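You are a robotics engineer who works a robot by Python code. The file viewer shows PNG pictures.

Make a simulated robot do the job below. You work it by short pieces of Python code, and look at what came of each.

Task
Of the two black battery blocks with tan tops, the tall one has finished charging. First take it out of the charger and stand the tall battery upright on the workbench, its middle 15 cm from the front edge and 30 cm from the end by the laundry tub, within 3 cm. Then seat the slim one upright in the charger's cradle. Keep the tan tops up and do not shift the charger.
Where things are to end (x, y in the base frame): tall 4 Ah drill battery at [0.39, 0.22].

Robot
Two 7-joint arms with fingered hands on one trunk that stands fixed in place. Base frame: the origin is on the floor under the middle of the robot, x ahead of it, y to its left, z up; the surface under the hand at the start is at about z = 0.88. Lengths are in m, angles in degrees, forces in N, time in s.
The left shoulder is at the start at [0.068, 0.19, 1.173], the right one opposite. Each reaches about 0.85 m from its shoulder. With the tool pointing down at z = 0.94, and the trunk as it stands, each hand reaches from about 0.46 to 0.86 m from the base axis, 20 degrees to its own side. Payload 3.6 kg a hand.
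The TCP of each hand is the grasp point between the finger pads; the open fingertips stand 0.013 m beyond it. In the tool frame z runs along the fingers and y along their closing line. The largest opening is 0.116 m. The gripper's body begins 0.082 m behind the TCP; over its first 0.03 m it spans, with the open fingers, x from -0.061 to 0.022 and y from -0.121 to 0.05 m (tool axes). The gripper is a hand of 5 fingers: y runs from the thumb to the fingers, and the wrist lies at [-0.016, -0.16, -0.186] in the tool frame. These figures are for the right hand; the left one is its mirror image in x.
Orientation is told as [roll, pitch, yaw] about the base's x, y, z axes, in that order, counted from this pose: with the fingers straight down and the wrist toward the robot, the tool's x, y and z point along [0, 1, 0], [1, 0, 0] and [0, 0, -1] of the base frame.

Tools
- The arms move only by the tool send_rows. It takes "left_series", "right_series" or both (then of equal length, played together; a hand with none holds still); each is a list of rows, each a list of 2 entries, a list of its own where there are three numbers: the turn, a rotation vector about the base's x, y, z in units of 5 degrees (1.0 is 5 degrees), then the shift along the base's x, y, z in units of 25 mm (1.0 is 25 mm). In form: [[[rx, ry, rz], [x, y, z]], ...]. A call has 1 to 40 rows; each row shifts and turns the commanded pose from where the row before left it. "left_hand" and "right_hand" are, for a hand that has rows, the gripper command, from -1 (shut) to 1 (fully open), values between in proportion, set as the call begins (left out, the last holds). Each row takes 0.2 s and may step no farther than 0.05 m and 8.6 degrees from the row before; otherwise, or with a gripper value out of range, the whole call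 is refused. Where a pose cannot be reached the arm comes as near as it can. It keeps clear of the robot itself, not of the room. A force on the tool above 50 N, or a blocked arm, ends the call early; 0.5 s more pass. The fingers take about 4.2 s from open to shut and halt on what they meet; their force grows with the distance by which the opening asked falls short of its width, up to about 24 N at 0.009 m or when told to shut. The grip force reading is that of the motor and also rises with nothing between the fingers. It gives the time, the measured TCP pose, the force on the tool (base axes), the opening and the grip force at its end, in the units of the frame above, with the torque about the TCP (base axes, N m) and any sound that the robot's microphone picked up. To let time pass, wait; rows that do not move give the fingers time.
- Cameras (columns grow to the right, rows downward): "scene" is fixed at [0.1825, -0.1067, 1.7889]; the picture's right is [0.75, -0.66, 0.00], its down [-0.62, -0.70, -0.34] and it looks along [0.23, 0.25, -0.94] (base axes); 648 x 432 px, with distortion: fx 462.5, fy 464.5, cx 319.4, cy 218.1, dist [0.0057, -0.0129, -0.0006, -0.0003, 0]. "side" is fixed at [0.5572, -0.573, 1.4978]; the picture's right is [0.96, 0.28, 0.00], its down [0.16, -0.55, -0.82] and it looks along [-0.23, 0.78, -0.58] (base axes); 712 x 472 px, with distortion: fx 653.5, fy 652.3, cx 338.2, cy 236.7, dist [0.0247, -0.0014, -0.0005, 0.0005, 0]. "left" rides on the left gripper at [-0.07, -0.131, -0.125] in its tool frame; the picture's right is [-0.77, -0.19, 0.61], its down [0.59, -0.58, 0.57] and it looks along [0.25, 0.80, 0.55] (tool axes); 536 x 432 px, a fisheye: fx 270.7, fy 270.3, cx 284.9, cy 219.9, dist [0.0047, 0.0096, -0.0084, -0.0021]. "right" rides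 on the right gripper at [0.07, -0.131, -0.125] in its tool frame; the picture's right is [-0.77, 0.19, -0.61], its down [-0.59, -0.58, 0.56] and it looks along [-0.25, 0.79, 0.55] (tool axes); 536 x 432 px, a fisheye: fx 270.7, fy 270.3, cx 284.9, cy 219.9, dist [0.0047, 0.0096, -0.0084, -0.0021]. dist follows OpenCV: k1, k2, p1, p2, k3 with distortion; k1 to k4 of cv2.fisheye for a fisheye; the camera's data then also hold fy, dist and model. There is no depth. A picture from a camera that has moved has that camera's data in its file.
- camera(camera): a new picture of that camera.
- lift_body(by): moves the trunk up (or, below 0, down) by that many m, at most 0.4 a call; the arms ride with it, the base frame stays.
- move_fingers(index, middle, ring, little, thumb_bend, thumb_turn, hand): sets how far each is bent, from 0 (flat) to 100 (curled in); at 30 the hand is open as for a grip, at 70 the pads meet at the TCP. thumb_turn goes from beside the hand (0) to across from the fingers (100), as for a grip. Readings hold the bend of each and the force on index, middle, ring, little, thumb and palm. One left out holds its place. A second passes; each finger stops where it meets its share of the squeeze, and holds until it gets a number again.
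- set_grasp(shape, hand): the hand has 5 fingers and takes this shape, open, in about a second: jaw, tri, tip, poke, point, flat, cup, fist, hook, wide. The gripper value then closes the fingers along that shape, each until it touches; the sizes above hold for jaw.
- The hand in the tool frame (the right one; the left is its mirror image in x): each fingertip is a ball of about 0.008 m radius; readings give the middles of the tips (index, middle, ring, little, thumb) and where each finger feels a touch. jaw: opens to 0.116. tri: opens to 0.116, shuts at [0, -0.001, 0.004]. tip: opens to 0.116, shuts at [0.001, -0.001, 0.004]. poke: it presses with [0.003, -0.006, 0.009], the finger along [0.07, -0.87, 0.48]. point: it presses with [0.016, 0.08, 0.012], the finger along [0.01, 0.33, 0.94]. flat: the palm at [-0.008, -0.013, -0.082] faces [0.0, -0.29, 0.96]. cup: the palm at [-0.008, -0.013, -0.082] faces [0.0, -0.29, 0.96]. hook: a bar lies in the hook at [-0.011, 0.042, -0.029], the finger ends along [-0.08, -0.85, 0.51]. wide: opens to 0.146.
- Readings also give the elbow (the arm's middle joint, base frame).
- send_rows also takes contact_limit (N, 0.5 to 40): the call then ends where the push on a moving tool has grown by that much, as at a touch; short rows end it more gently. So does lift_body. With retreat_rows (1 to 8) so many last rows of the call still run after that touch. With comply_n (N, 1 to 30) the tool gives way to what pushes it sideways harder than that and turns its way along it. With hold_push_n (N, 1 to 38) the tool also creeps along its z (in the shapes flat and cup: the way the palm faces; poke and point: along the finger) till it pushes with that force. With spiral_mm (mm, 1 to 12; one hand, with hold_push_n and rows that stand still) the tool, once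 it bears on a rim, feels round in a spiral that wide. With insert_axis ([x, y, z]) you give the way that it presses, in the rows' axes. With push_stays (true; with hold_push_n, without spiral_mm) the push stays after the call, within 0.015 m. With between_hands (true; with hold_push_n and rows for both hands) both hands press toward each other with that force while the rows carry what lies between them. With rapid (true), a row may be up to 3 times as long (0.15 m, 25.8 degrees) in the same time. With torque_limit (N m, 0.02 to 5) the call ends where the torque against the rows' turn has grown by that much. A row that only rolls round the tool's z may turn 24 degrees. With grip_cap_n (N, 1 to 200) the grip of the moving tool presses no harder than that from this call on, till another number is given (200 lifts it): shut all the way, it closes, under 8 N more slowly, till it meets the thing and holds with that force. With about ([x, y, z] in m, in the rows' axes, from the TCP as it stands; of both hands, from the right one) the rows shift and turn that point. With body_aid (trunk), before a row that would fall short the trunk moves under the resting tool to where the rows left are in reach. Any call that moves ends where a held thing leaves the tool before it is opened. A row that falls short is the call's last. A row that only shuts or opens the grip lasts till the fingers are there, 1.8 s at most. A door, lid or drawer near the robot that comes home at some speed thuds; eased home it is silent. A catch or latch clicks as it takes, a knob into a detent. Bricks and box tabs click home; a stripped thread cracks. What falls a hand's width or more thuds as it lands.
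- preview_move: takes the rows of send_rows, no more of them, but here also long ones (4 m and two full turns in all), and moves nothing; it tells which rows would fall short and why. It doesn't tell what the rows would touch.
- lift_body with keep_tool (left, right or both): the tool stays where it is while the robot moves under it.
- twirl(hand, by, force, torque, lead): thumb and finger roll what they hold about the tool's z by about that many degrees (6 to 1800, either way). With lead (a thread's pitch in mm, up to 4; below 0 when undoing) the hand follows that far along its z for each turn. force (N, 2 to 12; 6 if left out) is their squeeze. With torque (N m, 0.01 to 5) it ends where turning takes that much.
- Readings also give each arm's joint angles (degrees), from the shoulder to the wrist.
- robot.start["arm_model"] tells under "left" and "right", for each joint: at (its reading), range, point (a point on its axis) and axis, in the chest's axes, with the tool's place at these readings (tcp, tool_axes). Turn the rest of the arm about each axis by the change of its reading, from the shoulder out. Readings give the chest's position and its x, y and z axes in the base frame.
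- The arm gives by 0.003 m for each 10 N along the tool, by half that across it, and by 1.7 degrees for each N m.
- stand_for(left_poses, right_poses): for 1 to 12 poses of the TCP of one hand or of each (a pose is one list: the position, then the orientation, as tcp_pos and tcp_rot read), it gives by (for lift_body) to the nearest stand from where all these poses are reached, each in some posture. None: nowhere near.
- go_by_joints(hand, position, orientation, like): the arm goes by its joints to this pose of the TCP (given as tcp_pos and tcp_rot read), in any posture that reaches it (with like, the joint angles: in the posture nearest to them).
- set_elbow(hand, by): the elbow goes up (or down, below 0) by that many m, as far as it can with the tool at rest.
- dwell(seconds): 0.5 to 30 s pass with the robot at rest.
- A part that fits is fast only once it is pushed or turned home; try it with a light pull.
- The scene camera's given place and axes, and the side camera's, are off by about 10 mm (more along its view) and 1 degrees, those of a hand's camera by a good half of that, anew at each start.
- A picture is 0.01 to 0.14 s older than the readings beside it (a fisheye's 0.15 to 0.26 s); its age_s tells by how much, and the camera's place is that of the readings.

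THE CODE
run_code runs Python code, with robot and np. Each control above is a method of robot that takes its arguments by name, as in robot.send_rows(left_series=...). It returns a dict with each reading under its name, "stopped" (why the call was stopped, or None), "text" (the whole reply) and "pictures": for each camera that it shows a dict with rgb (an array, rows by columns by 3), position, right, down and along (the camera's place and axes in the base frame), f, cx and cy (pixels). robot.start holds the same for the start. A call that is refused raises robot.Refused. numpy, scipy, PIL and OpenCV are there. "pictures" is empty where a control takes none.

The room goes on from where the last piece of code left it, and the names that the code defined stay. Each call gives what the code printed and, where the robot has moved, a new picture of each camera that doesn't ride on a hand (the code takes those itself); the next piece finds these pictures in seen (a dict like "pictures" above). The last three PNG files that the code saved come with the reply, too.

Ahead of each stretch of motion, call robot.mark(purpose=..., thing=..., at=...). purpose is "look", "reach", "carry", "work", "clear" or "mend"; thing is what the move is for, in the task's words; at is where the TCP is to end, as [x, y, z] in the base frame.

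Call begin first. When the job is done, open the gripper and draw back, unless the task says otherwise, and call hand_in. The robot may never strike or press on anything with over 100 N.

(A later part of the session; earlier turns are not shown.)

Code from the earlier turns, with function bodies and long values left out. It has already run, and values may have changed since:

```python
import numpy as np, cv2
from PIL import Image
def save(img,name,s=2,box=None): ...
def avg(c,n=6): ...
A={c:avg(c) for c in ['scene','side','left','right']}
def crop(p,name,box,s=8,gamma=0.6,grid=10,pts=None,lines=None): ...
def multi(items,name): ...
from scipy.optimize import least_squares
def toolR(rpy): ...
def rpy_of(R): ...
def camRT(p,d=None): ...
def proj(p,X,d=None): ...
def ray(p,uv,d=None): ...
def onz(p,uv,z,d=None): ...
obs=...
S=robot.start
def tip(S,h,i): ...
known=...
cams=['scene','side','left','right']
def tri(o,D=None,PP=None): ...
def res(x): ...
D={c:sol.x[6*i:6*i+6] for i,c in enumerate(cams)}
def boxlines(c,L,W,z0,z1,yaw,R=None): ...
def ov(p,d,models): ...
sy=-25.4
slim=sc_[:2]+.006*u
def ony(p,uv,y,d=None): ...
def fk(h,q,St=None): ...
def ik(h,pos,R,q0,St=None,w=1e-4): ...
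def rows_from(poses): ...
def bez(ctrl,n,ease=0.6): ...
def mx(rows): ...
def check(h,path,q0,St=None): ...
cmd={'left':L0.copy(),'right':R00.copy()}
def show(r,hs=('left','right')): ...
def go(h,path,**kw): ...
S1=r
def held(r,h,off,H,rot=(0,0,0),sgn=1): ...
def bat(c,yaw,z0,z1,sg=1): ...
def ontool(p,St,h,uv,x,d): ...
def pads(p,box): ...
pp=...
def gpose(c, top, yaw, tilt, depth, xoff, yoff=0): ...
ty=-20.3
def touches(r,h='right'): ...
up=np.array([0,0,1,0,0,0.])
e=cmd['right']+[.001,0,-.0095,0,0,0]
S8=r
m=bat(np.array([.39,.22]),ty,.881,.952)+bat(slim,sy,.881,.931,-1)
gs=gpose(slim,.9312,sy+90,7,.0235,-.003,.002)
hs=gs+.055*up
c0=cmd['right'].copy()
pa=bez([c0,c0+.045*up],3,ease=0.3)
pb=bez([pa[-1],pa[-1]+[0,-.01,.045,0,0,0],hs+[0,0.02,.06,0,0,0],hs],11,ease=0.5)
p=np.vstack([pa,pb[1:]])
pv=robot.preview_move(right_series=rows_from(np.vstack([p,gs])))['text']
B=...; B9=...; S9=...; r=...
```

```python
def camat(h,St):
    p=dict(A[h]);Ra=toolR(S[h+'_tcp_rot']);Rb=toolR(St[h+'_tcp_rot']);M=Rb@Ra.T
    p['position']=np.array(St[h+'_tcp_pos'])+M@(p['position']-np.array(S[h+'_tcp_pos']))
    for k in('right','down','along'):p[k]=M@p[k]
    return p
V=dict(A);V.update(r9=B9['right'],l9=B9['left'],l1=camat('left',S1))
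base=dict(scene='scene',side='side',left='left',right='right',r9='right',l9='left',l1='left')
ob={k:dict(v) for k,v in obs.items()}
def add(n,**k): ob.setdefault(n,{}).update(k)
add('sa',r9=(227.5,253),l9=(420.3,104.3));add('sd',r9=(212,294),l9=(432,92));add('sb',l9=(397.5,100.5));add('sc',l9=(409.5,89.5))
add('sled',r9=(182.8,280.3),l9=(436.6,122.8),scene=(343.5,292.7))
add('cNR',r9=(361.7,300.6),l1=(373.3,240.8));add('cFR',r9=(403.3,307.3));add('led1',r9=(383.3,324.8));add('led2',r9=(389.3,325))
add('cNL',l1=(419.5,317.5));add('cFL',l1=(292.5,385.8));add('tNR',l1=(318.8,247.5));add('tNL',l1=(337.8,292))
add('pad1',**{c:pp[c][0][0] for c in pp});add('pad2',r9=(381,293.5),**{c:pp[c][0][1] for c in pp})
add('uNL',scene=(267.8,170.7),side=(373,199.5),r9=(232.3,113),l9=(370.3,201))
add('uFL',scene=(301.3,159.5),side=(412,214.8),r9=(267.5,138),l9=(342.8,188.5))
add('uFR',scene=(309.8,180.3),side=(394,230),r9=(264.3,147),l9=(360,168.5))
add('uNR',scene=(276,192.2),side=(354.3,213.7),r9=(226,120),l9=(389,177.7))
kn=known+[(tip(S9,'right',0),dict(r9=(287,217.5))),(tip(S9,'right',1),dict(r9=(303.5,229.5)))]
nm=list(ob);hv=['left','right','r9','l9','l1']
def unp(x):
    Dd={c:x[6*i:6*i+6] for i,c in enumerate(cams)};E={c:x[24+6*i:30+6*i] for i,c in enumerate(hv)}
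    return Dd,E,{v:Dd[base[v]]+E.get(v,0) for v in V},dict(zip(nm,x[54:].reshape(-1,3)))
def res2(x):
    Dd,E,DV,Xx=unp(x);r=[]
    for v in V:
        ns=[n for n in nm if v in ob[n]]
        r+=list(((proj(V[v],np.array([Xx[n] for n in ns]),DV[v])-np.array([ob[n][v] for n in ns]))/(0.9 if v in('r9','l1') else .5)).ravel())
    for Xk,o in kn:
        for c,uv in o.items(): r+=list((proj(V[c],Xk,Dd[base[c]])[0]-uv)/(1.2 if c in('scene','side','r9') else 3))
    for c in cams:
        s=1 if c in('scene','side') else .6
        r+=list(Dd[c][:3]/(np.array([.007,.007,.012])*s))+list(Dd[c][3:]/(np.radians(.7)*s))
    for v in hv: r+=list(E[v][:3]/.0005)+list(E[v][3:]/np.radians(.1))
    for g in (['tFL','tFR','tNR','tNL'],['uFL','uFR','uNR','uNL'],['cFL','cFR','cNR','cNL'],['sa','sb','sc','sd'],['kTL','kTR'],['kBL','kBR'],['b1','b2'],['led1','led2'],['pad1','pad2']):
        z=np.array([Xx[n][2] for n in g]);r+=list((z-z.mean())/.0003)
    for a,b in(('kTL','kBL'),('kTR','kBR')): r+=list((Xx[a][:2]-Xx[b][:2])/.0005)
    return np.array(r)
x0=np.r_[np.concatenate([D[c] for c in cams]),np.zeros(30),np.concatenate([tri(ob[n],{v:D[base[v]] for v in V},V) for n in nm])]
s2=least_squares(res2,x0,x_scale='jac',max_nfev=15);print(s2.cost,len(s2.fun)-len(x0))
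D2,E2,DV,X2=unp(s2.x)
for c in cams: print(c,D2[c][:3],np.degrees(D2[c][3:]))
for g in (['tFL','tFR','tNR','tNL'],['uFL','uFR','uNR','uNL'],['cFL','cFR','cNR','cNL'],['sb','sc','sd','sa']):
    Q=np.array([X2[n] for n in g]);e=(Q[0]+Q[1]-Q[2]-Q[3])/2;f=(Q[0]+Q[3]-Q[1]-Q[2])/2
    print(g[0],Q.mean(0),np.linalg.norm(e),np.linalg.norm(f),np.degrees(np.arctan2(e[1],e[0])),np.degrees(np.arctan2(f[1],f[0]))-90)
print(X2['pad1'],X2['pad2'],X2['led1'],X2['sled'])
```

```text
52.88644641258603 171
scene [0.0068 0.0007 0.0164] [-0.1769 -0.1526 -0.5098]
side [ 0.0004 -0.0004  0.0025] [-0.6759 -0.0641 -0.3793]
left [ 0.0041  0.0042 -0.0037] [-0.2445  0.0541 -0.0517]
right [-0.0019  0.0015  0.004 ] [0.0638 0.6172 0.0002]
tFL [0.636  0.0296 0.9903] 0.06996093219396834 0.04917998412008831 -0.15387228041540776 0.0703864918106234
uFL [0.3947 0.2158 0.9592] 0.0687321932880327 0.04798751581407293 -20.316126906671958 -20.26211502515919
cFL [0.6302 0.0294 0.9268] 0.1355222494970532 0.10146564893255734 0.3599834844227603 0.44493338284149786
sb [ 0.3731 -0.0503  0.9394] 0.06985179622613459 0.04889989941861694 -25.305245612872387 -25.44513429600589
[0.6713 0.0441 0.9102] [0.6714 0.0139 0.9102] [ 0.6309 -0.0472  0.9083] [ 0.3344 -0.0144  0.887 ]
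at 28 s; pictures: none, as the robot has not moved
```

```python
D=D2;slim=np.array([.3785,-.0529]);sy=-25.4
gs=gpose(slim,.93,sy+90,7.6,.024,-.0025,.0005);gs[2]=.9184;print(gs)
robot.mark(purpose='reach',thing='slim battery',at=[float(v) for v in gs[:3]])
r=go('right',bez([cmd['right'],gs+.03*up,gs],4))
if r['stopped'] is None and np.linalg.norm(r['right_wrist_force'])<3:
    r=go('right',[cmd['right']]*3,right_hand=0.0)
touches(r)
S10=r;B10=B={c:avg(c,4) for c in ['left','right']}
m=bat(slim,sy,.879,.9304,-1)
tips=np.array([tip(r,'right',i) for i in range(5)])
crop(B['right'],'a.png',(150,150,400,380),4,gamma=.5,grid=20,lines=ov(B['right'],D['right'],m[1:2]),pts=proj(B['right'],tips,D['right']))
crop(B['left'],'b.png',(360,40,460,140),9,gamma=.5,grid=20,lines=ov(B['left'],D['left'],m[1:2]),pts=proj(B['left'],tips,D['left']))
```

```text
[ 0.376  -0.0523  0.9184  0.     -7.6    64.6   ]
t 29.4 stopped None
  right_tcp_pos [0.3752, -0.0537, 0.9197]
  right_tcp_rot [-0.1, -7.3, 64.3]
  right_wrist_force [1.7, 0.2, 0.0]
  right_moment [-0.01, -0.01, 0.03]
  right_grip_width 0.1035
  right_grasp_force 0.1
  right_shape jaw
  right_bend [34.0, 34.0, 34.0, 34.0, 35.0, 98.0]
  right_finger forces [0.0, 0.0, 0.0, 0.0, 0.0, 0.1]
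  right_fingertips [[0.0093, 0.0603, 0.0052], [-0.0099, 0.0599, 0.0055], [-0.0272, 0.0601, -0.0003], [-0.0448, 0.0617, -0.0154], [-0.0001, -0.0599, 0.0023]]
  right_joint angles [20.5, 62.8, -23.7, 138.7, 70.3, -48.7, -4.9]
  right_elbow [0.1517, -0.4565, 1.0268]
  right joints allow a turn about the tool's z of [10.0, -220.0]
  trunk travel left (down, up) [-0.361, 0.402]
  chest position [0.0314, 0.0013, 1.1693]
  chest axes [[0.9943, 0.0, -0.1068], [0.0, 1.0, -0.0002], [0.1068, 0.0002, 0.9943]]
t 30.9 stopped None
  right_tcp_pos [0.3749, -0.0538, 0.9195]
  right_tcp_rot [-0.1, -7.5, 64.3]
  right_wrist_force [-0.5, -1.3, -0.5]
  right_mean force [-0.03, 0.22, 0.0]
  right_moment [0.1, -0.06, 0.02]
  right_grip_width 0.0831
  right_grasp_force 24.2
  right_shape jaw
  right_bend [46.0, 46.0, 46.0, 50.0, 37.0, 99.0]
  right_finger forces [12.3, 6.1, 3.0, 0.1, 22.6, 0.0]
  right_fingertips [[0.0078, 0.0427, 0.0053], [-0.0101, 0.0428, 0.0048], [-0.0279, 0.0436, 0.0], [-0.0449, 0.0412, -0.0168], [-0.0001, -0.0497, 0.0066]]
  right_touch [[0.0086, 0.0382, 0.004], [-0.0098, 0.0369, 0.0043], [-0.0283, 0.0376, -0.0009], None, [0.0022, -0.0343, -0.0155]]
  right_joint angles [20.3, 62.8, -23.6, 138.7, 70.4, -48.5, -5.2]
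  right_elbow [0.1443, -0.456, 1.0257]
  right joints allow a turn about the tool's z of [10.0, -220.0]
  trunk travel left (down, up) [-0.361, 0.402]
  chest position [0.0313, 0.0012, 1.1693]
  chest axes [[0.9943, -0.0001, -0.1067], [0.0001, 1.0, -0.0001], [0.1067, 0.0001, 0.9943]]
  touch base [ 0.3838 -0.0155  0.9205]
  touch base [ 0.3998 -0.0246  0.9201]
  touch base [ 0.4165 -0.0326  0.9253]
  touch base [ 0.3573 -0.0853  0.9304]
at 31 s; pictures: scene, side, a.png, b.png
```

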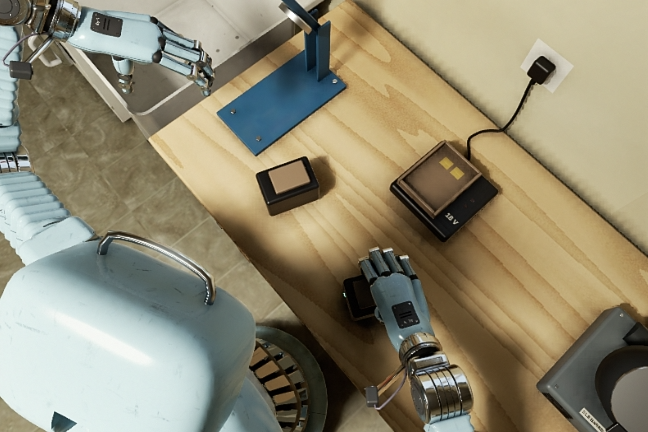

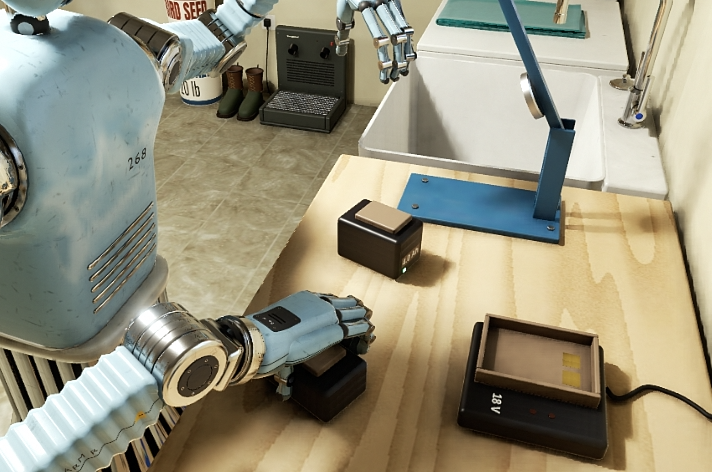

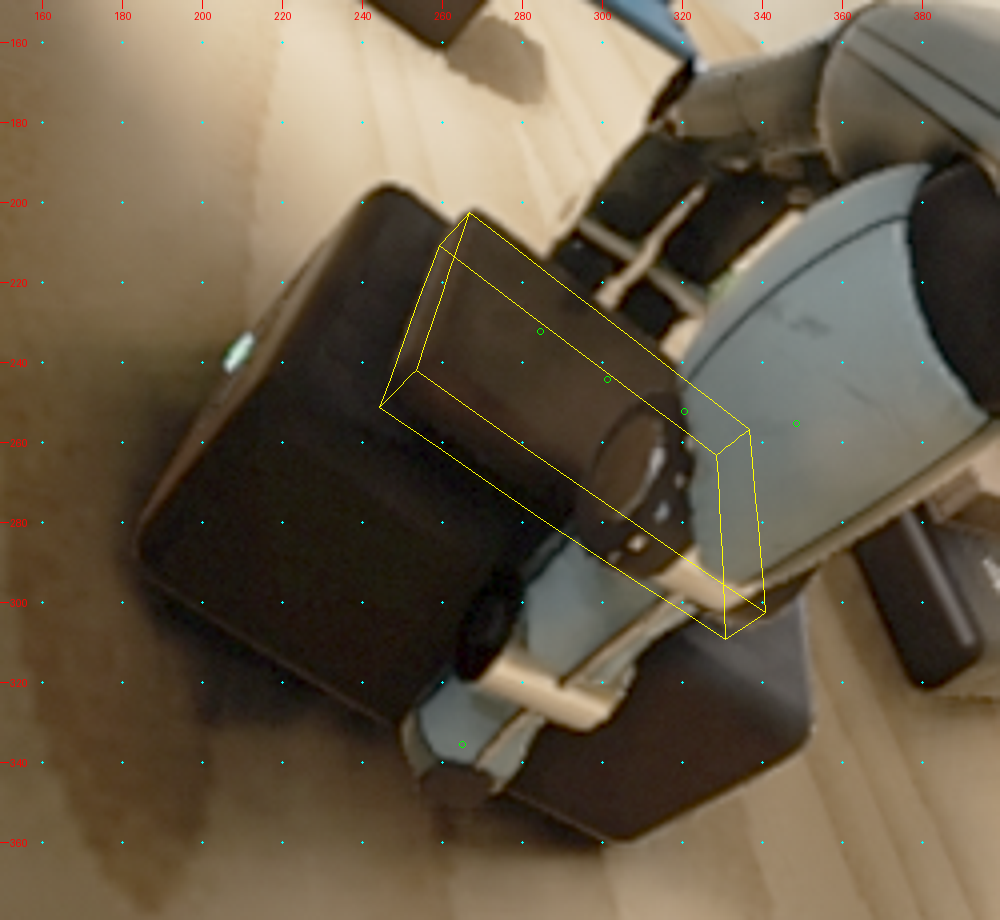

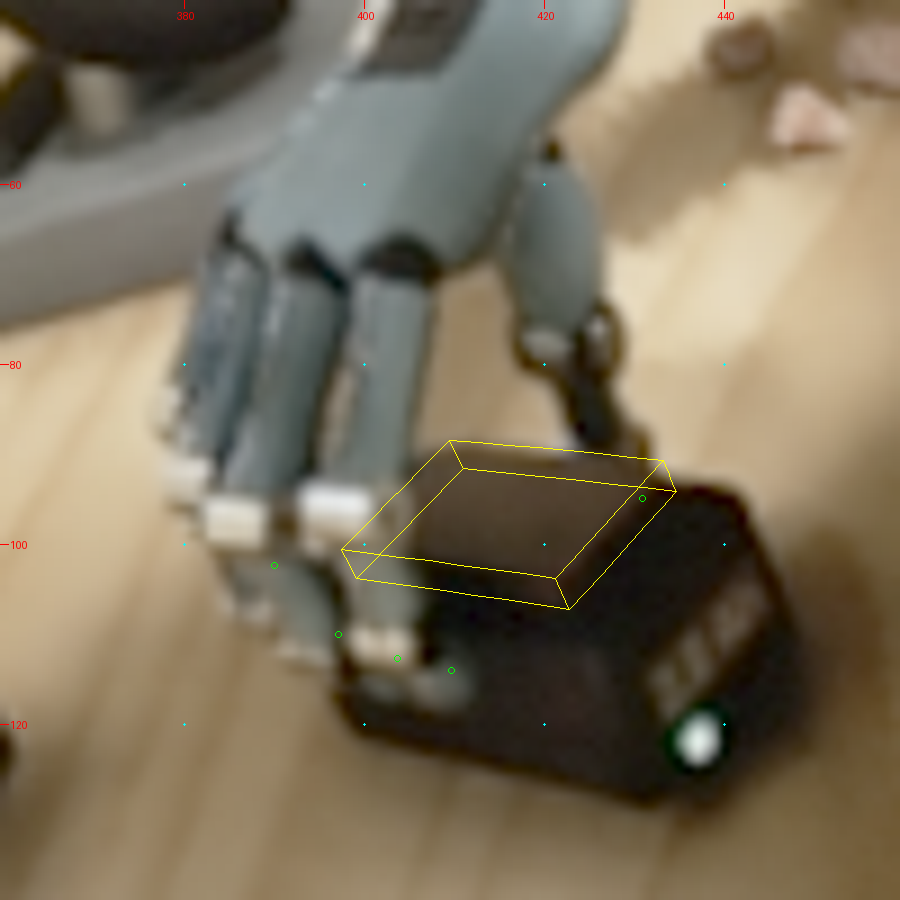

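```python
seat=np.array([.6262,.028,.9505,0,-7.4,90.0]);hv_=seat+.031*up
c0=cmd['right'].copy()
p=bez([c0,c0+[0,0,.075,0,0,0],c0+[.03,.01,.085,0,0,3],hv_+[-.02,-.005,.012,0,0,-1],hv_],22,ease=0.85)
print(mx(rows_from(p)));check('right',np.vstack([p[::2],seat]),S10['right_joint angles'])
pv=robot.preview_move(right_series=rows_from(np.vstack([p,seat-.004*up])))['text'];print(pv)
ok=all(q[2]>.977 for q in p if q[0]>.46)
if pv.startswith('every') and ok:
    robot.mark(purpose='carry',thing='slim battery',at=[float(v) for v in seat[:3]])
    r=go('right',p);touches(r)
    S11=r;B11=B={c:avg(c,4) for c in ['scene','side','left','right']}
    def carried(m,Sa,Sb):
        M=toolR(Sb['right_tcp_rot'])@toolR(Sa['right_tcp_rot']).T
        return [([(L-np.array(Sa['right_tcp_pos']))@M.T+np.array(Sb['right_tcp_pos']) for L in Ls],c) for Ls,c in m]
    cr=[(boxlines((.6302,.0294),.1355,.1015,.908,.927,0.3),(255,0,255))]
    mm=carried(m,S10,r);print('body',np.vstack(mm[0][0]).mean(0),np.vstack(mm[0][0]).min(0),np.vstack(mm[0][0]).max(0))
    crop(B['right'],'a.png',(120,150,400,410),4,gamma=.5,grid=20,lines=ov(B['right'],D['right'],mm+cr))
    crop(B['side'],'b.png',(445,250,645,470),5,grid=20,lines=ov(B['side'],D['side'],mm+cr))
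    crop(B['scene'],'c.png',(380,115,510,250),8,lines=ov(B['scene'],D['scene'],mm+cr))
```

```text
(np.float64(1.9085518435567204), np.float64(0.019278523062326743))
[ 0.376 -0.052  0.918  0.    -7.6   64.6  ] [ 20.  63. -24. 138.  71. -48.  -6.] 0.0 el [ 0.15 -0.46  1.03] wr [ 0.31 -0.22  1.08] lever 0.52
[ 0.376 -0.052  0.93   0.    -7.6   64.633] [ 22.  63. -23. 139.  72. -49.  -5.] 0.0 el [ 0.15 -0.46  1.03] wr [ 0.31 -0.22  1.09] lever 0.518
[ 0.381 -0.051  0.953  0.    -7.598 65.075] [ 25.  64. -21. 139.  75. -51.  -3.] 0.0 el [ 0.17 -0.46  1.04] wr [ 0.32 -0.22  1.12] lever 0.51
[ 0.399 -0.045  0.975  0.    -7.586 66.996] [ 32.  63. -22. 135.  81. -54.  -5.] 0.0 el [ 0.19 -0.45  1.05] wr [ 0.34 -0.22  1.14] lever 0.494
[ 0.43  -0.035  0.987  0.    -7.563 70.2  ] [ 39.  59. -24. 127.  86. -57. -11.] 0.0 el [ 0.22 -0.43  1.05] wr [ 0.38 -0.21  1.15] lever 0.473
[ 0.465 -0.023  0.992  0.    -7.534 73.889] [ 45.  54. -26. 117.  91. -61. -19.] 0.0 el [ 0.26 -0.41  1.05] wr [ 0.43 -0.2   1.16] lever 0.452
[ 0.502 -0.011  0.993  0.    -7.502 77.703] [ 51.  49. -28. 105.  94. -64. -28.] 0.0 el [ 0.28 -0.38  1.05] wr [ 0.48 -0.19  1.16] lever 0.433
[ 0.537  0.     0.993  0.    -7.471 81.386] [ 57.  43. -30.  93.  97. -68. -38.] 0.0 el [ 0.31 -0.35  1.06] wr [ 0.53 -0.18  1.16] lever 0.416
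[ 0.57   0.011  0.991  0.    -7.443 84.695] [ 62.  38. -31.  79. 100. -72. -47.] 0.0 el [ 0.33 -0.32  1.06] wr [ 0.57 -0.17  1.15] lever 0.403
[ 0.597  0.019  0.988  0.    -7.42  87.391] [ 67.  33. -32.  66. 101. -75. -55.] 0.0 el [ 0.35 -0.29  1.08] wr [ 0.6  -0.16  1.15] lever 0.394
[ 0.616  0.025  0.985  0.    -7.405 89.237] [ 72.  30. -32.  55. 102. -78. -62.] 0.0 el [ 0.36 -0.26  1.09] wr [ 0.63 -0.16  1.15] lever 0.388
[ 0.626  0.028  0.982  0.    -7.4   90.   ] [ 74.  27. -32.  48. 103. -79. -66.] 0.0 el [ 0.37 -0.24  1.1 ] wr [ 0.64 -0.15  1.15] lever 0.385
[ 0.626  0.028  0.95   0.    -7.4   90.   ] [ 72.  26. -32.  46. 102. -78. -70.] 0.0 el [ 0.37 -0.24  1.09] wr [ 0.64 -0.15  1.11] lever 0.384
every row is in reach
right fingertips at the last pose, as now bent (base frame): [[0.618, 0.07, 0.947], [0.636, 0.071, 0.947], [0.654, 0.071, 0.952], [0.67, 0.067, 0.969], [0.626, -0.021, 0.934]]
t 35.8 stopped None
  right_tcp_pos [0.626, 0.0293, 0.9817]
  right_tcp_rot [0.2, -7.4, 90.1]
  right_wrist_force [0.2, -0.2, -3.6]
  right_moment [0.02, -0.02, 0.01]
  right_grip_width 0.0831
  right_grasp_force 24.0
  right_shape jaw
  right_bend [46.0, 46.0, 46.0, 50.0, 38.0, 100.0]
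  right_finger forces [12.9, 7.2, 3.9, 0.0, 24.1, 0.0]
  right_fingertips [[0.0091, 0.0411, 0.005], [-0.0101, 0.0428, 0.0048], [-0.0278, 0.0435, -0.0001], [-0.0449, 0.0412, -0.0168], [-0.002, -0.0502, 0.0061]]
  right_touch [[0.0085, 0.0385, 0.0036], [-0.0102, 0.0375, 0.0039], [-0.0285, 0.0387, -0.0006], None, [0.0025, -0.0336, -0.0149]]
  right_joint angles [74.4, 27.8, -32.8, 48.6, 103.4, -78.8, -66.1]
  right_elbow [0.3725, -0.2471, 1.1003]
  right joints allow a turn about the tool's z of [160.0, -10.0]
  trunk travel left (down, up) [-0.361, 0.402]
  chest position [0.0319, 0.0015, 1.1693]
  chest axes [[0.9942, 0.0, -0.1072], [0.0, 1.0, -0.0004], [0.1072, 0.0004, 0.9942]]
  touch base [0.6174 0.0679 0.9831]
  touch base [0.6361 0.067  0.9826]
  touch base [0.6544 0.0677 0.9872]
  touch base [ 0.6236 -0.0059  0.9922]
body [0.6288 0.0317 0.9669] [ 0.5744 -0.0053  0.9408] [0.6832 0.0686 0.9929]
at 36 s; pictures: scene, side, a.png, b.png, c.png
```

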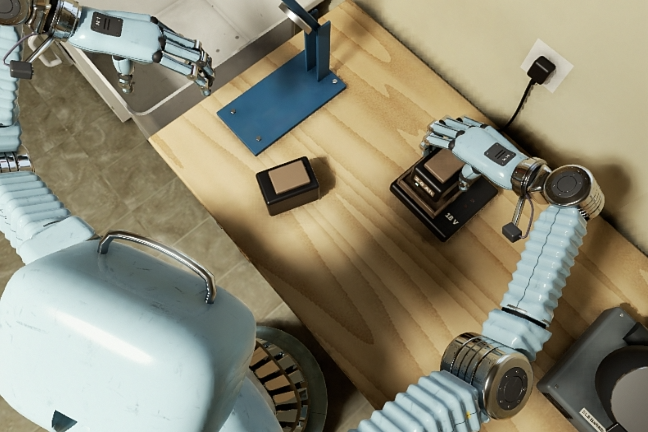

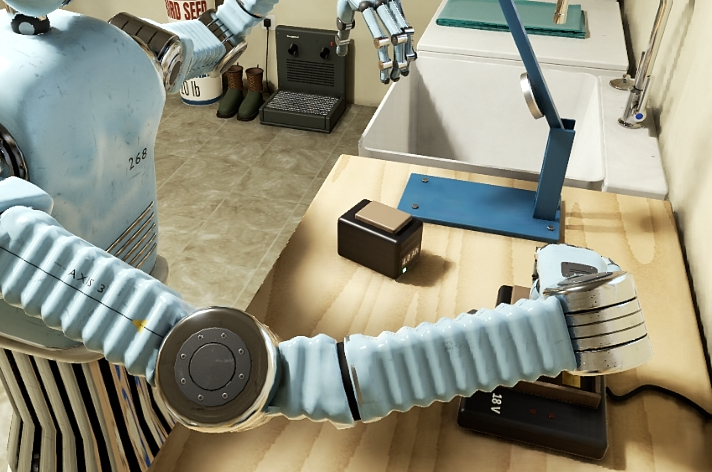

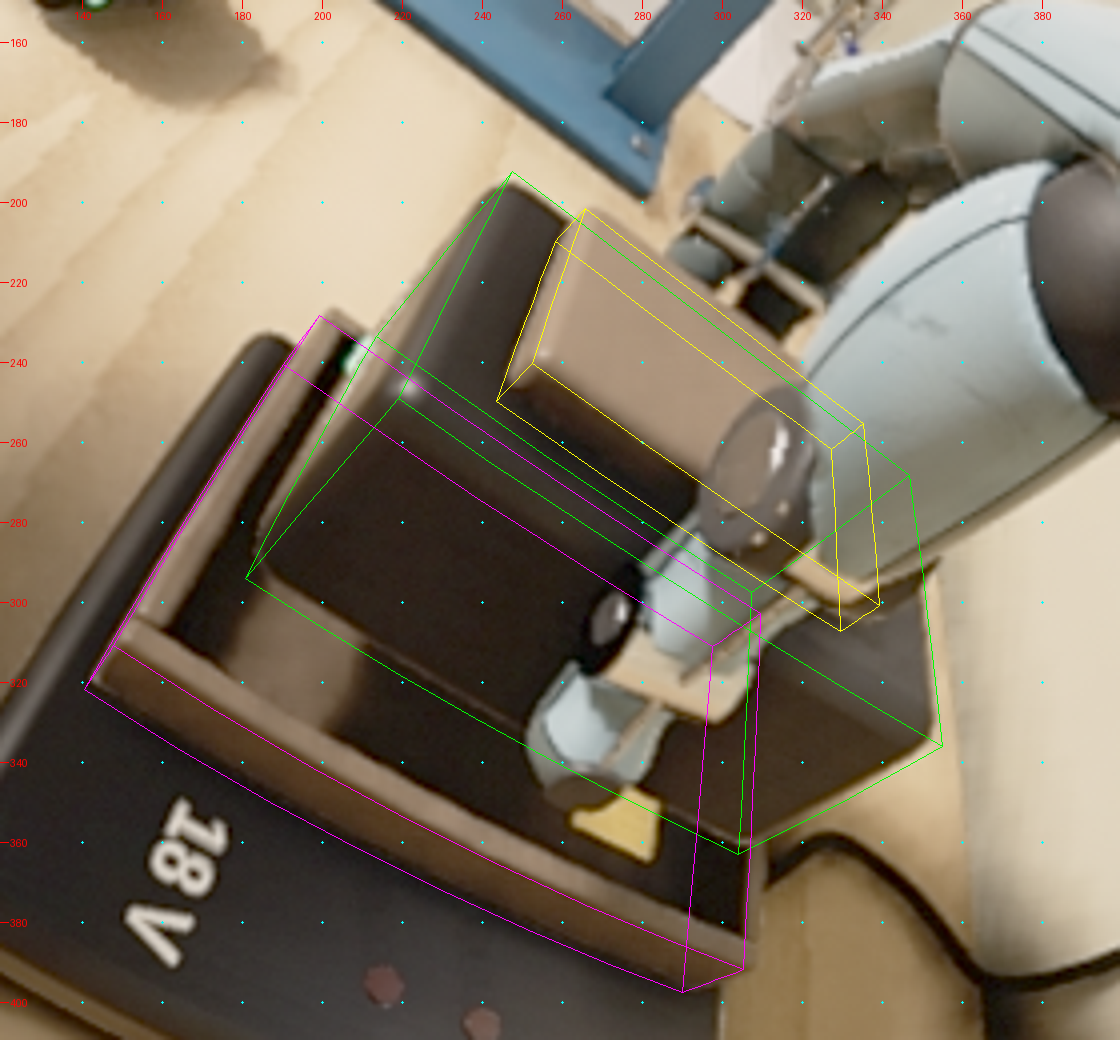

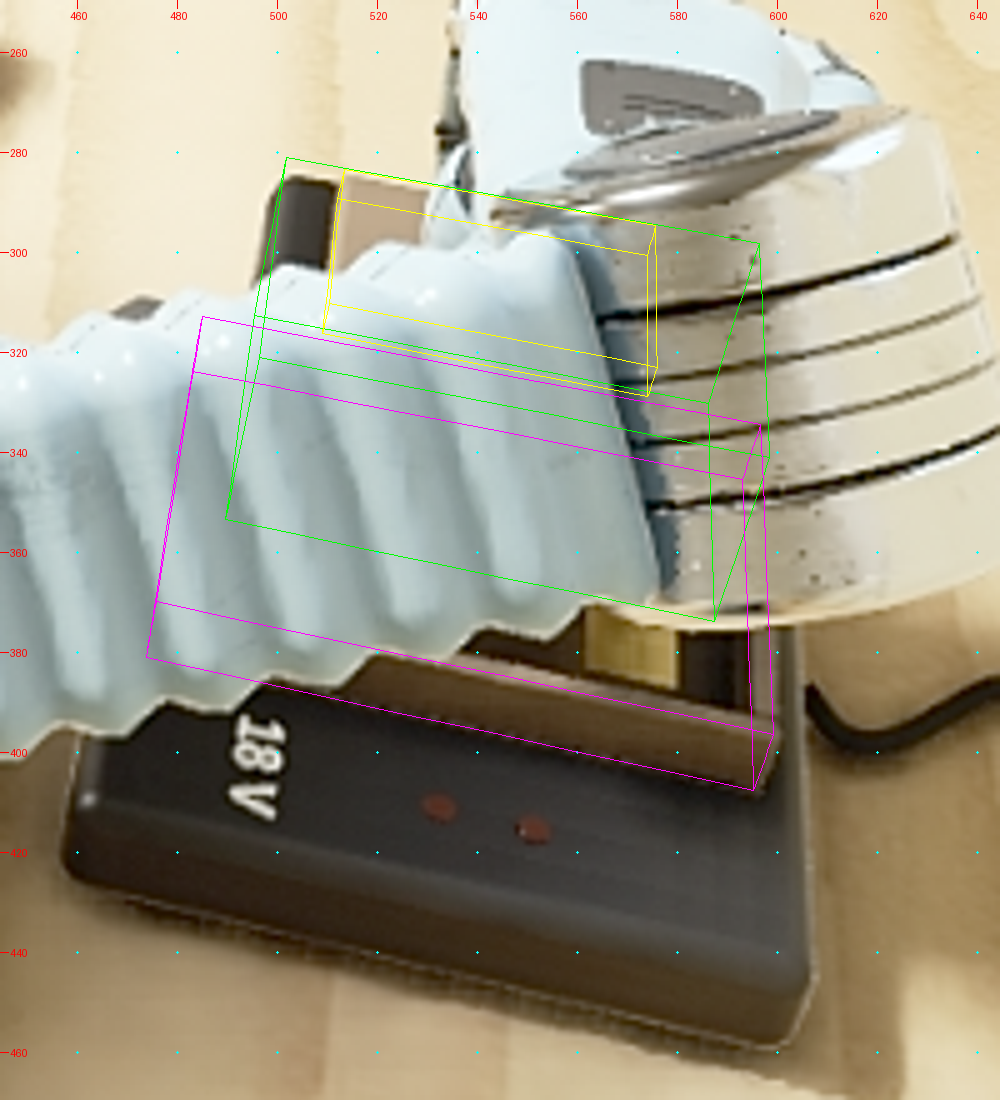

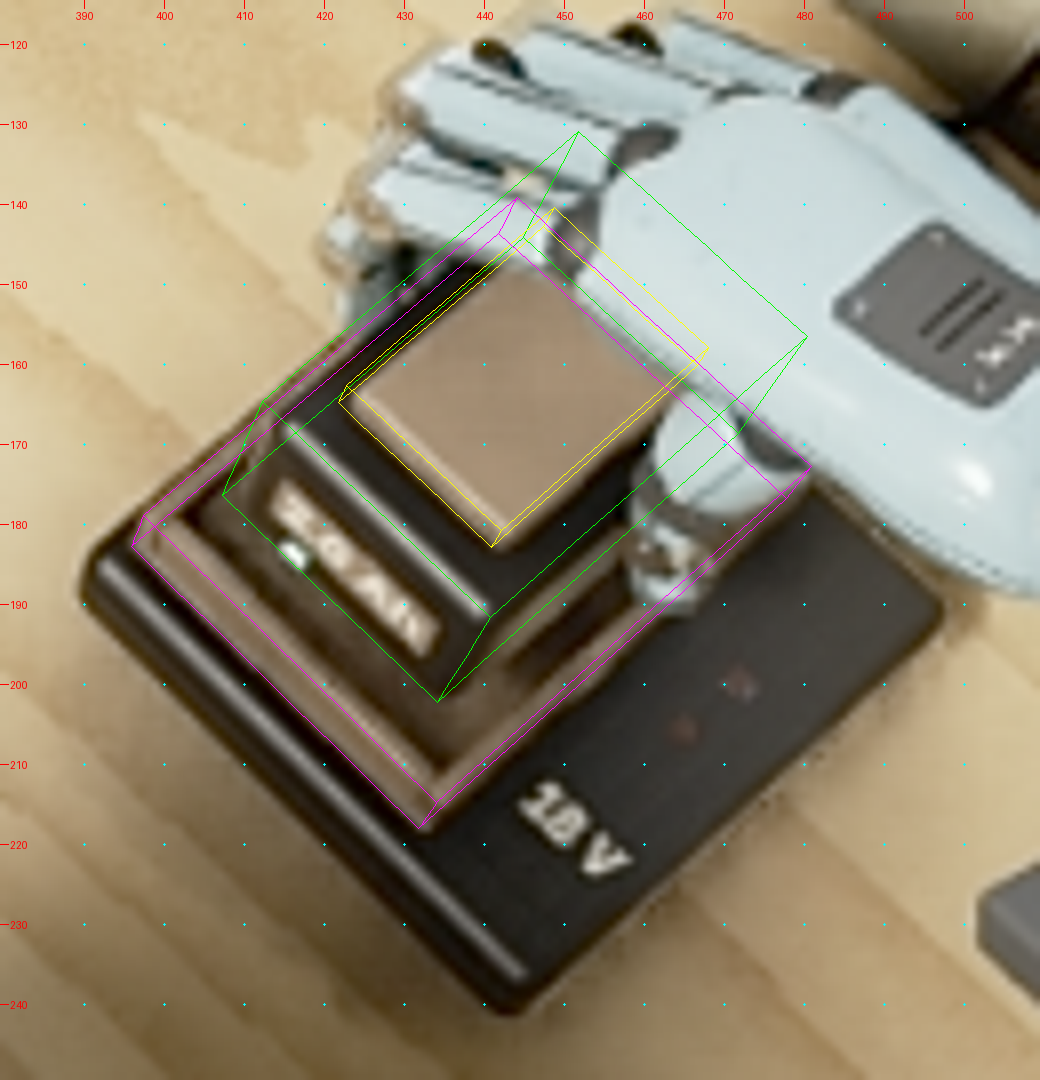

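```python
c0=cmd['right'].copy()
zs=[.9815,.977,.972,.967,.962,.958,.955,.953,.9515,.950,.949]
p=np.array([[c0[0]+.0004*min(i,2)/2,c0[1]-.0012*min(i,2)/2,z,*c0[3:]] for i,z in enumerate(zs)])
r=go('right',p,contact_limit=4);touches(r)
print('thumb tip',tip(r,'right',4))
S12=r;B12=B={c:avg(c,4) for c in ['scene','left','right']}
mm=carried(m,S10,r);print('body',np.vstack(mm[0][0]).mean(0),np.vstack(mm[0][0]).min(0))
crop(B['right'],'a.png',(120,150,400,410),4,gamma=.5,grid=20,lines=ov(B['right'],D['right'],mm[1:]))
crop(B['left'],'b.png',(265,70,375,180),9,gamma=.6,grid=20)
```

```text
t 38.0 stopped None
  right_tcp_pos [0.6264, 0.0271, 0.9512]
  right_tcp_rot [0.2, -7.6, 89.9]
  right_wrist_force [1.2, -0.6, -1.0]
  right_moment [0.13, -0.04, -0.02]
  right_grip_width 0.0831
  right_grasp_force 24.1
  right_shape jaw
  right_bend [46.0, 46.0, 46.0, 50.0, 38.0, 99.0]
  right_finger forces [13.1, 7.2, 3.1, 0.0, 23.8, 0.1]
  right_fingertips [[0.009, 0.0425, 0.0052], [-0.0099, 0.0427, 0.0038], [-0.0278, 0.0435, -0.0001], [-0.0449, 0.0412, -0.0168], [-0.002, -0.0502, 0.0061]]
  right_touch [[0.0088, 0.0384, 0.0046], [-0.0101, 0.0384, 0.0043], [-0.0277, 0.0379, -0.0018], None, [0.0017, -0.0337, -0.016]]
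  right_joint angles [72.2, 26.4, -32.7, 46.4, 102.7, -77.7, -69.7]
  right_elbow [0.3649, -0.2398, 1.0867]
  right joints allow a turn about the tool's z of [160.0, 0.0]
  trunk travel left (down, up) [-0.361, 0.402]
  chest position [0.0316, 0.0014, 1.1693]
  chest axes [[0.9943, 0.0, -0.1069], [0.0, 1.0, -0.0002], [0.1069, 0.0002, 0.9943]]
  touch base [0.6177 0.0658 0.9517]
  touch base [0.6366 0.0657 0.952 ]
  touch base [0.6542 0.0644 0.9579]
  touch base [ 0.6247 -0.0084  0.9626]
thumb tip [ 0.6283 -0.0219  0.9385]
body [0.6292 0.0295 0.9364] [ 0.5749 -0.0073  0.9103]
at 38 s; pictures: scene, side, a.png, b.png
```

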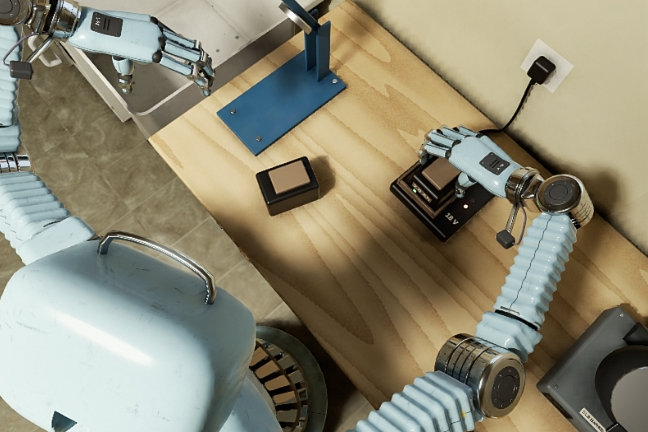

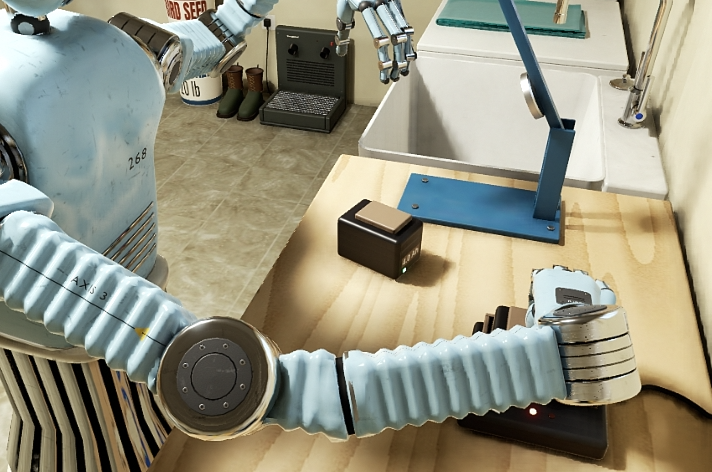

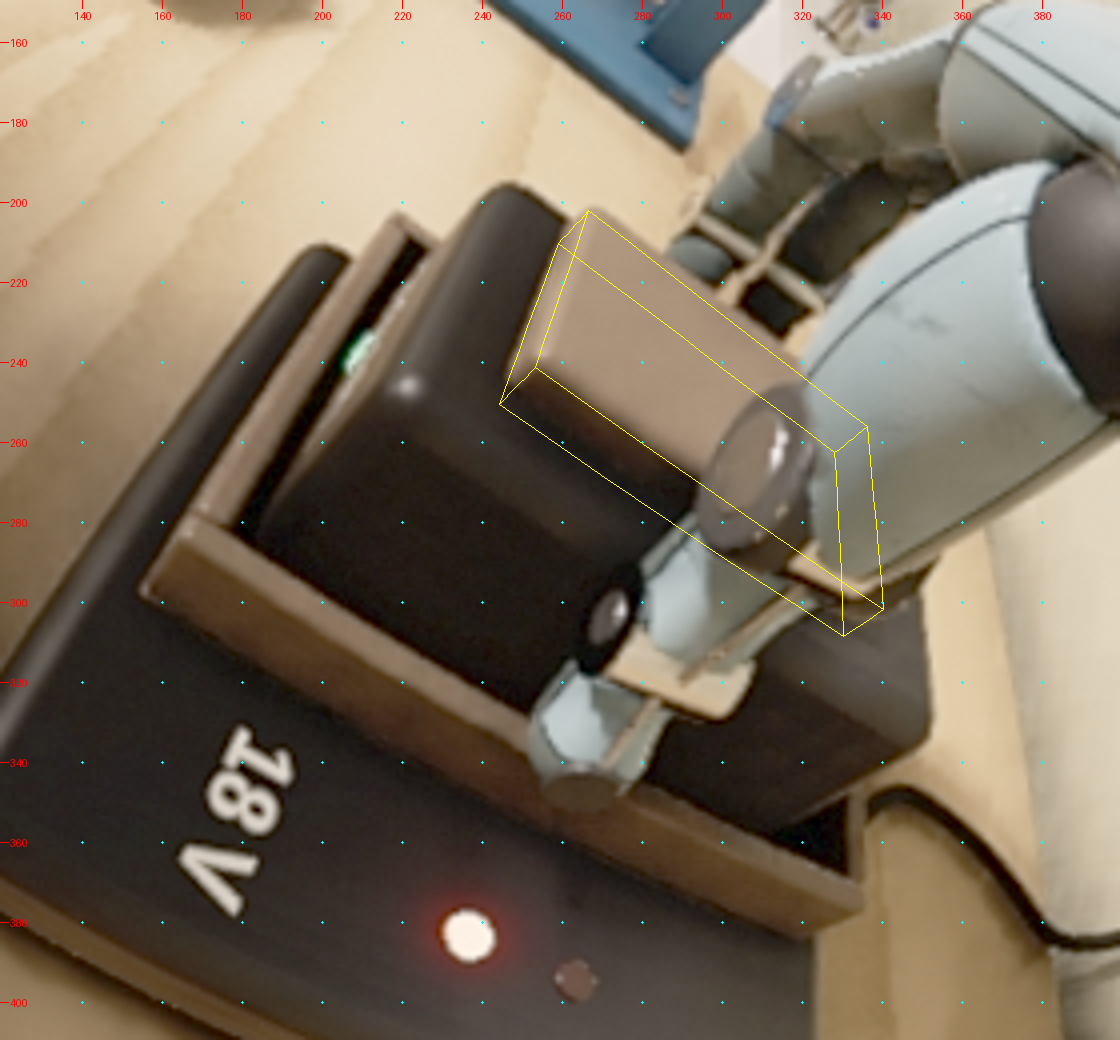

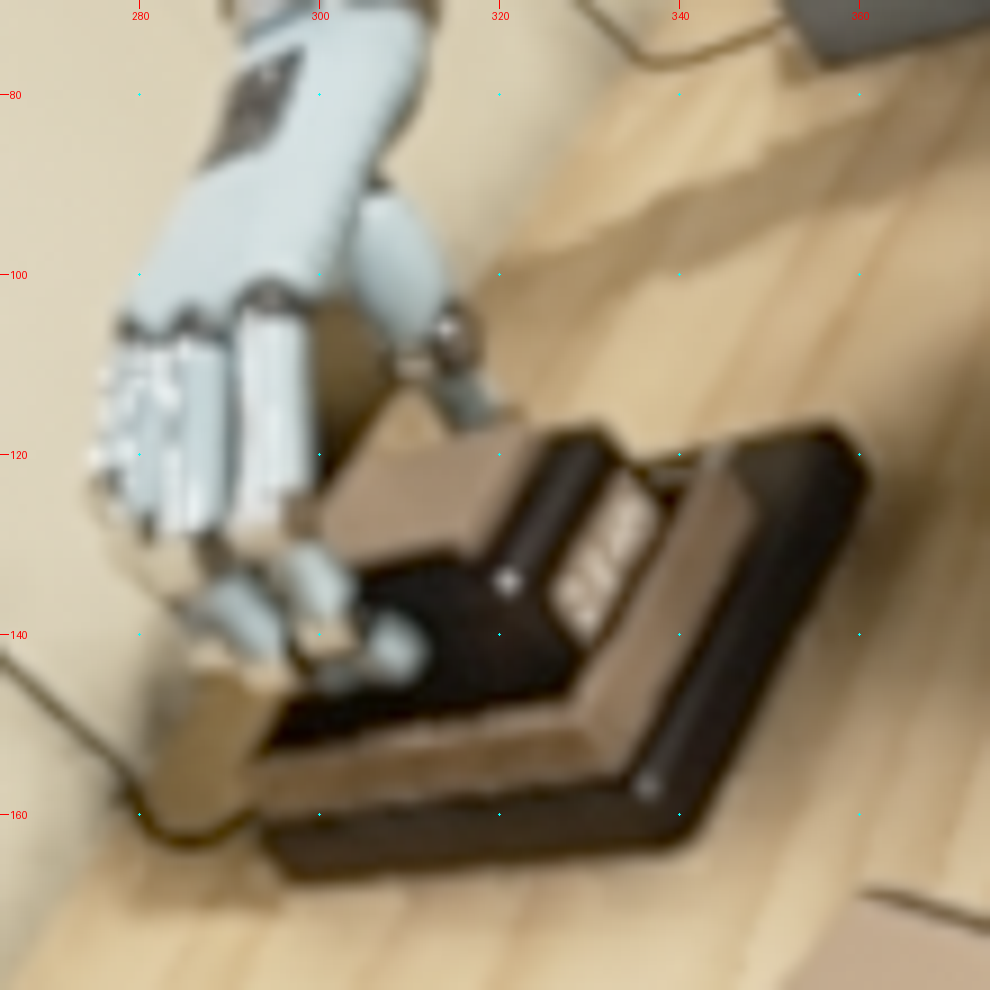

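```python
Rend=np.array([.52,-.12,1.11,0,-3,60.])
robot.mark(purpose='clear',thing='slim battery',at=[float(v) for v in Rend[:3]])
c0=cmd['right'].copy();c1=c0+.002*up
r=go('right',[c0,c0+.001*up]+[c1]*6,right_hand=0.8)
if r['stopped'] is None and r['right_grip_width']>.094 and max(r['right_finger forces'])<.5:
    pa=bez([c1,c1+.045*up],4,ease=0.3)
    pb=bez([pa[-1],pa[-1]+.06*up,Rend],9,ease=0.5)
    p=np.vstack([pa,pb[1:]]);print(mx(rows_from(p)))
    r=go('right',p,right_hand=1)
S13=r;B=B13={c:avg(c,5) for c in ['scene','side','left','right']}
mf=bat(np.array([.6297,.0295]),0,.910,.9614,-1)[1:]+cr
multi([(A['scene'],(380,125,510,250),5),(B['scene'],(380,125,510,250),5)],'x2.png')
multi([(A['side'],(445,280,625,470),4),(B['side'],(445,280,625,470),4)],'x1.png')
Image.open('x1.png').save('a.png');Image.open('x2.png').save('b.png')
crop(B['side'],'c.png',(325,185,625,470),4,grid=0,lines=ov(B['side'],D['side'],mf+bat(np.array([.389,.218]),ty,.879,.9502)[1:]))
print('front edge',onz(B['scene'],[(155,150),(197,199)],.879,D['scene']),'end',onz(B['scene'],[(160,128),(220,87)],.879,D['scene']))
```

```text
t 39.5 stopped None
  right_tcp_pos [0.6254, 0.0273, 0.9523]
  right_tcp_rot [0.1, -7.3, 90.0]
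  right_wrist_force [0.1, -0.5, -0.6]
  right_mean force [-0.17, -0.23, 0.18]
  right_moment [0.04, 0.01, 0.02]
  right_grip_width 0.1042
  right_grasp_force 0.1
  right_shape jaw
  right_bend [34.0, 34.0, 34.0, 34.0, 34.0, 98.0]
  right_finger forces [0.0, 0.0, 0.1, 0.1, 0.0, 0.0]
  right_fingertips [[0.0089, 0.0604, 0.0052], [-0.0096, 0.0596, 0.0045], [-0.0273, 0.0615, -0.0005], [-0.0444, 0.0636, -0.0164], [-0.0004, -0.0609, 0.004]]
  right_joint angles [72.2, 26.4, -32.7, 46.7, 102.5, -77.7, -69.4]
  right_elbow [0.3693, -0.2458, 1.0914]
  right joints allow a turn about the tool's z of [160.0, 0.0]
  trunk travel left (down, up) [-0.361, 0.402]
  chest position [0.0315, 0.0014, 1.1693]
  chest axes [[0.9943, 0.0, -0.1069], [-0.0001, 1.0, -0.0003], [0.1069, 0.0003, 0.9943]]
(np.float64(4.54433352728251), np.float64(0.029954222757339444))
t 42.6 stopped None
  right_tcp_pos [0.5187, -0.1195, 1.1099]
  right_tcp_rot [0.2, -3.1, 59.8]
  right_wrist_force [-0.5, 0.6, 0.5]
  right_moment [0.0, -0.01, 0.0]
  right_grip_width 0.1155
  right_grasp_force 0.0
  right_shape jaw
  right_bend [30.0, 30.0, 30.0, 32.0, 30.0, 98.0]
  right_finger forces [0.0, 0.0, 0.0, 0.0, 0.0, 0.1]
  right_fingertips [[0.0097, 0.0649, 0.0053], [-0.0096, 0.0652, 0.0042], [-0.0279, 0.0671, -0.0005], [-0.0429, 0.0647, -0.0178], [-0.0003, -0.0672, 0.0043]]
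  right_joint angles [58.5, 67.2, -19.7, 107.1, 100.1, -71.0, -11.1]
  right_elbow [0.259, -0.4366, 1.1386]
  right joints allow a turn about the tool's z of [180.0, -70.0]
  trunk travel left (down, up) [-0.361, 0.402]
  chest position [0.0325, 0.0002, 1.1675]
  chest axes [[0.9942, -0.0001, -0.1077], [0.0001, 1.0, -0.0002], [0.1077, 0.0002, 0.9942]]
front edge [[0.2354 0.484  0.879 ]
 [0.2367 0.3321 0.879 ]] end [[0.2744 0.5218 0.879 ]
 [0.438  0.5201 0.879 ]]
at 43 s; pictures: scene, side, a.png, b.png, c.png
```

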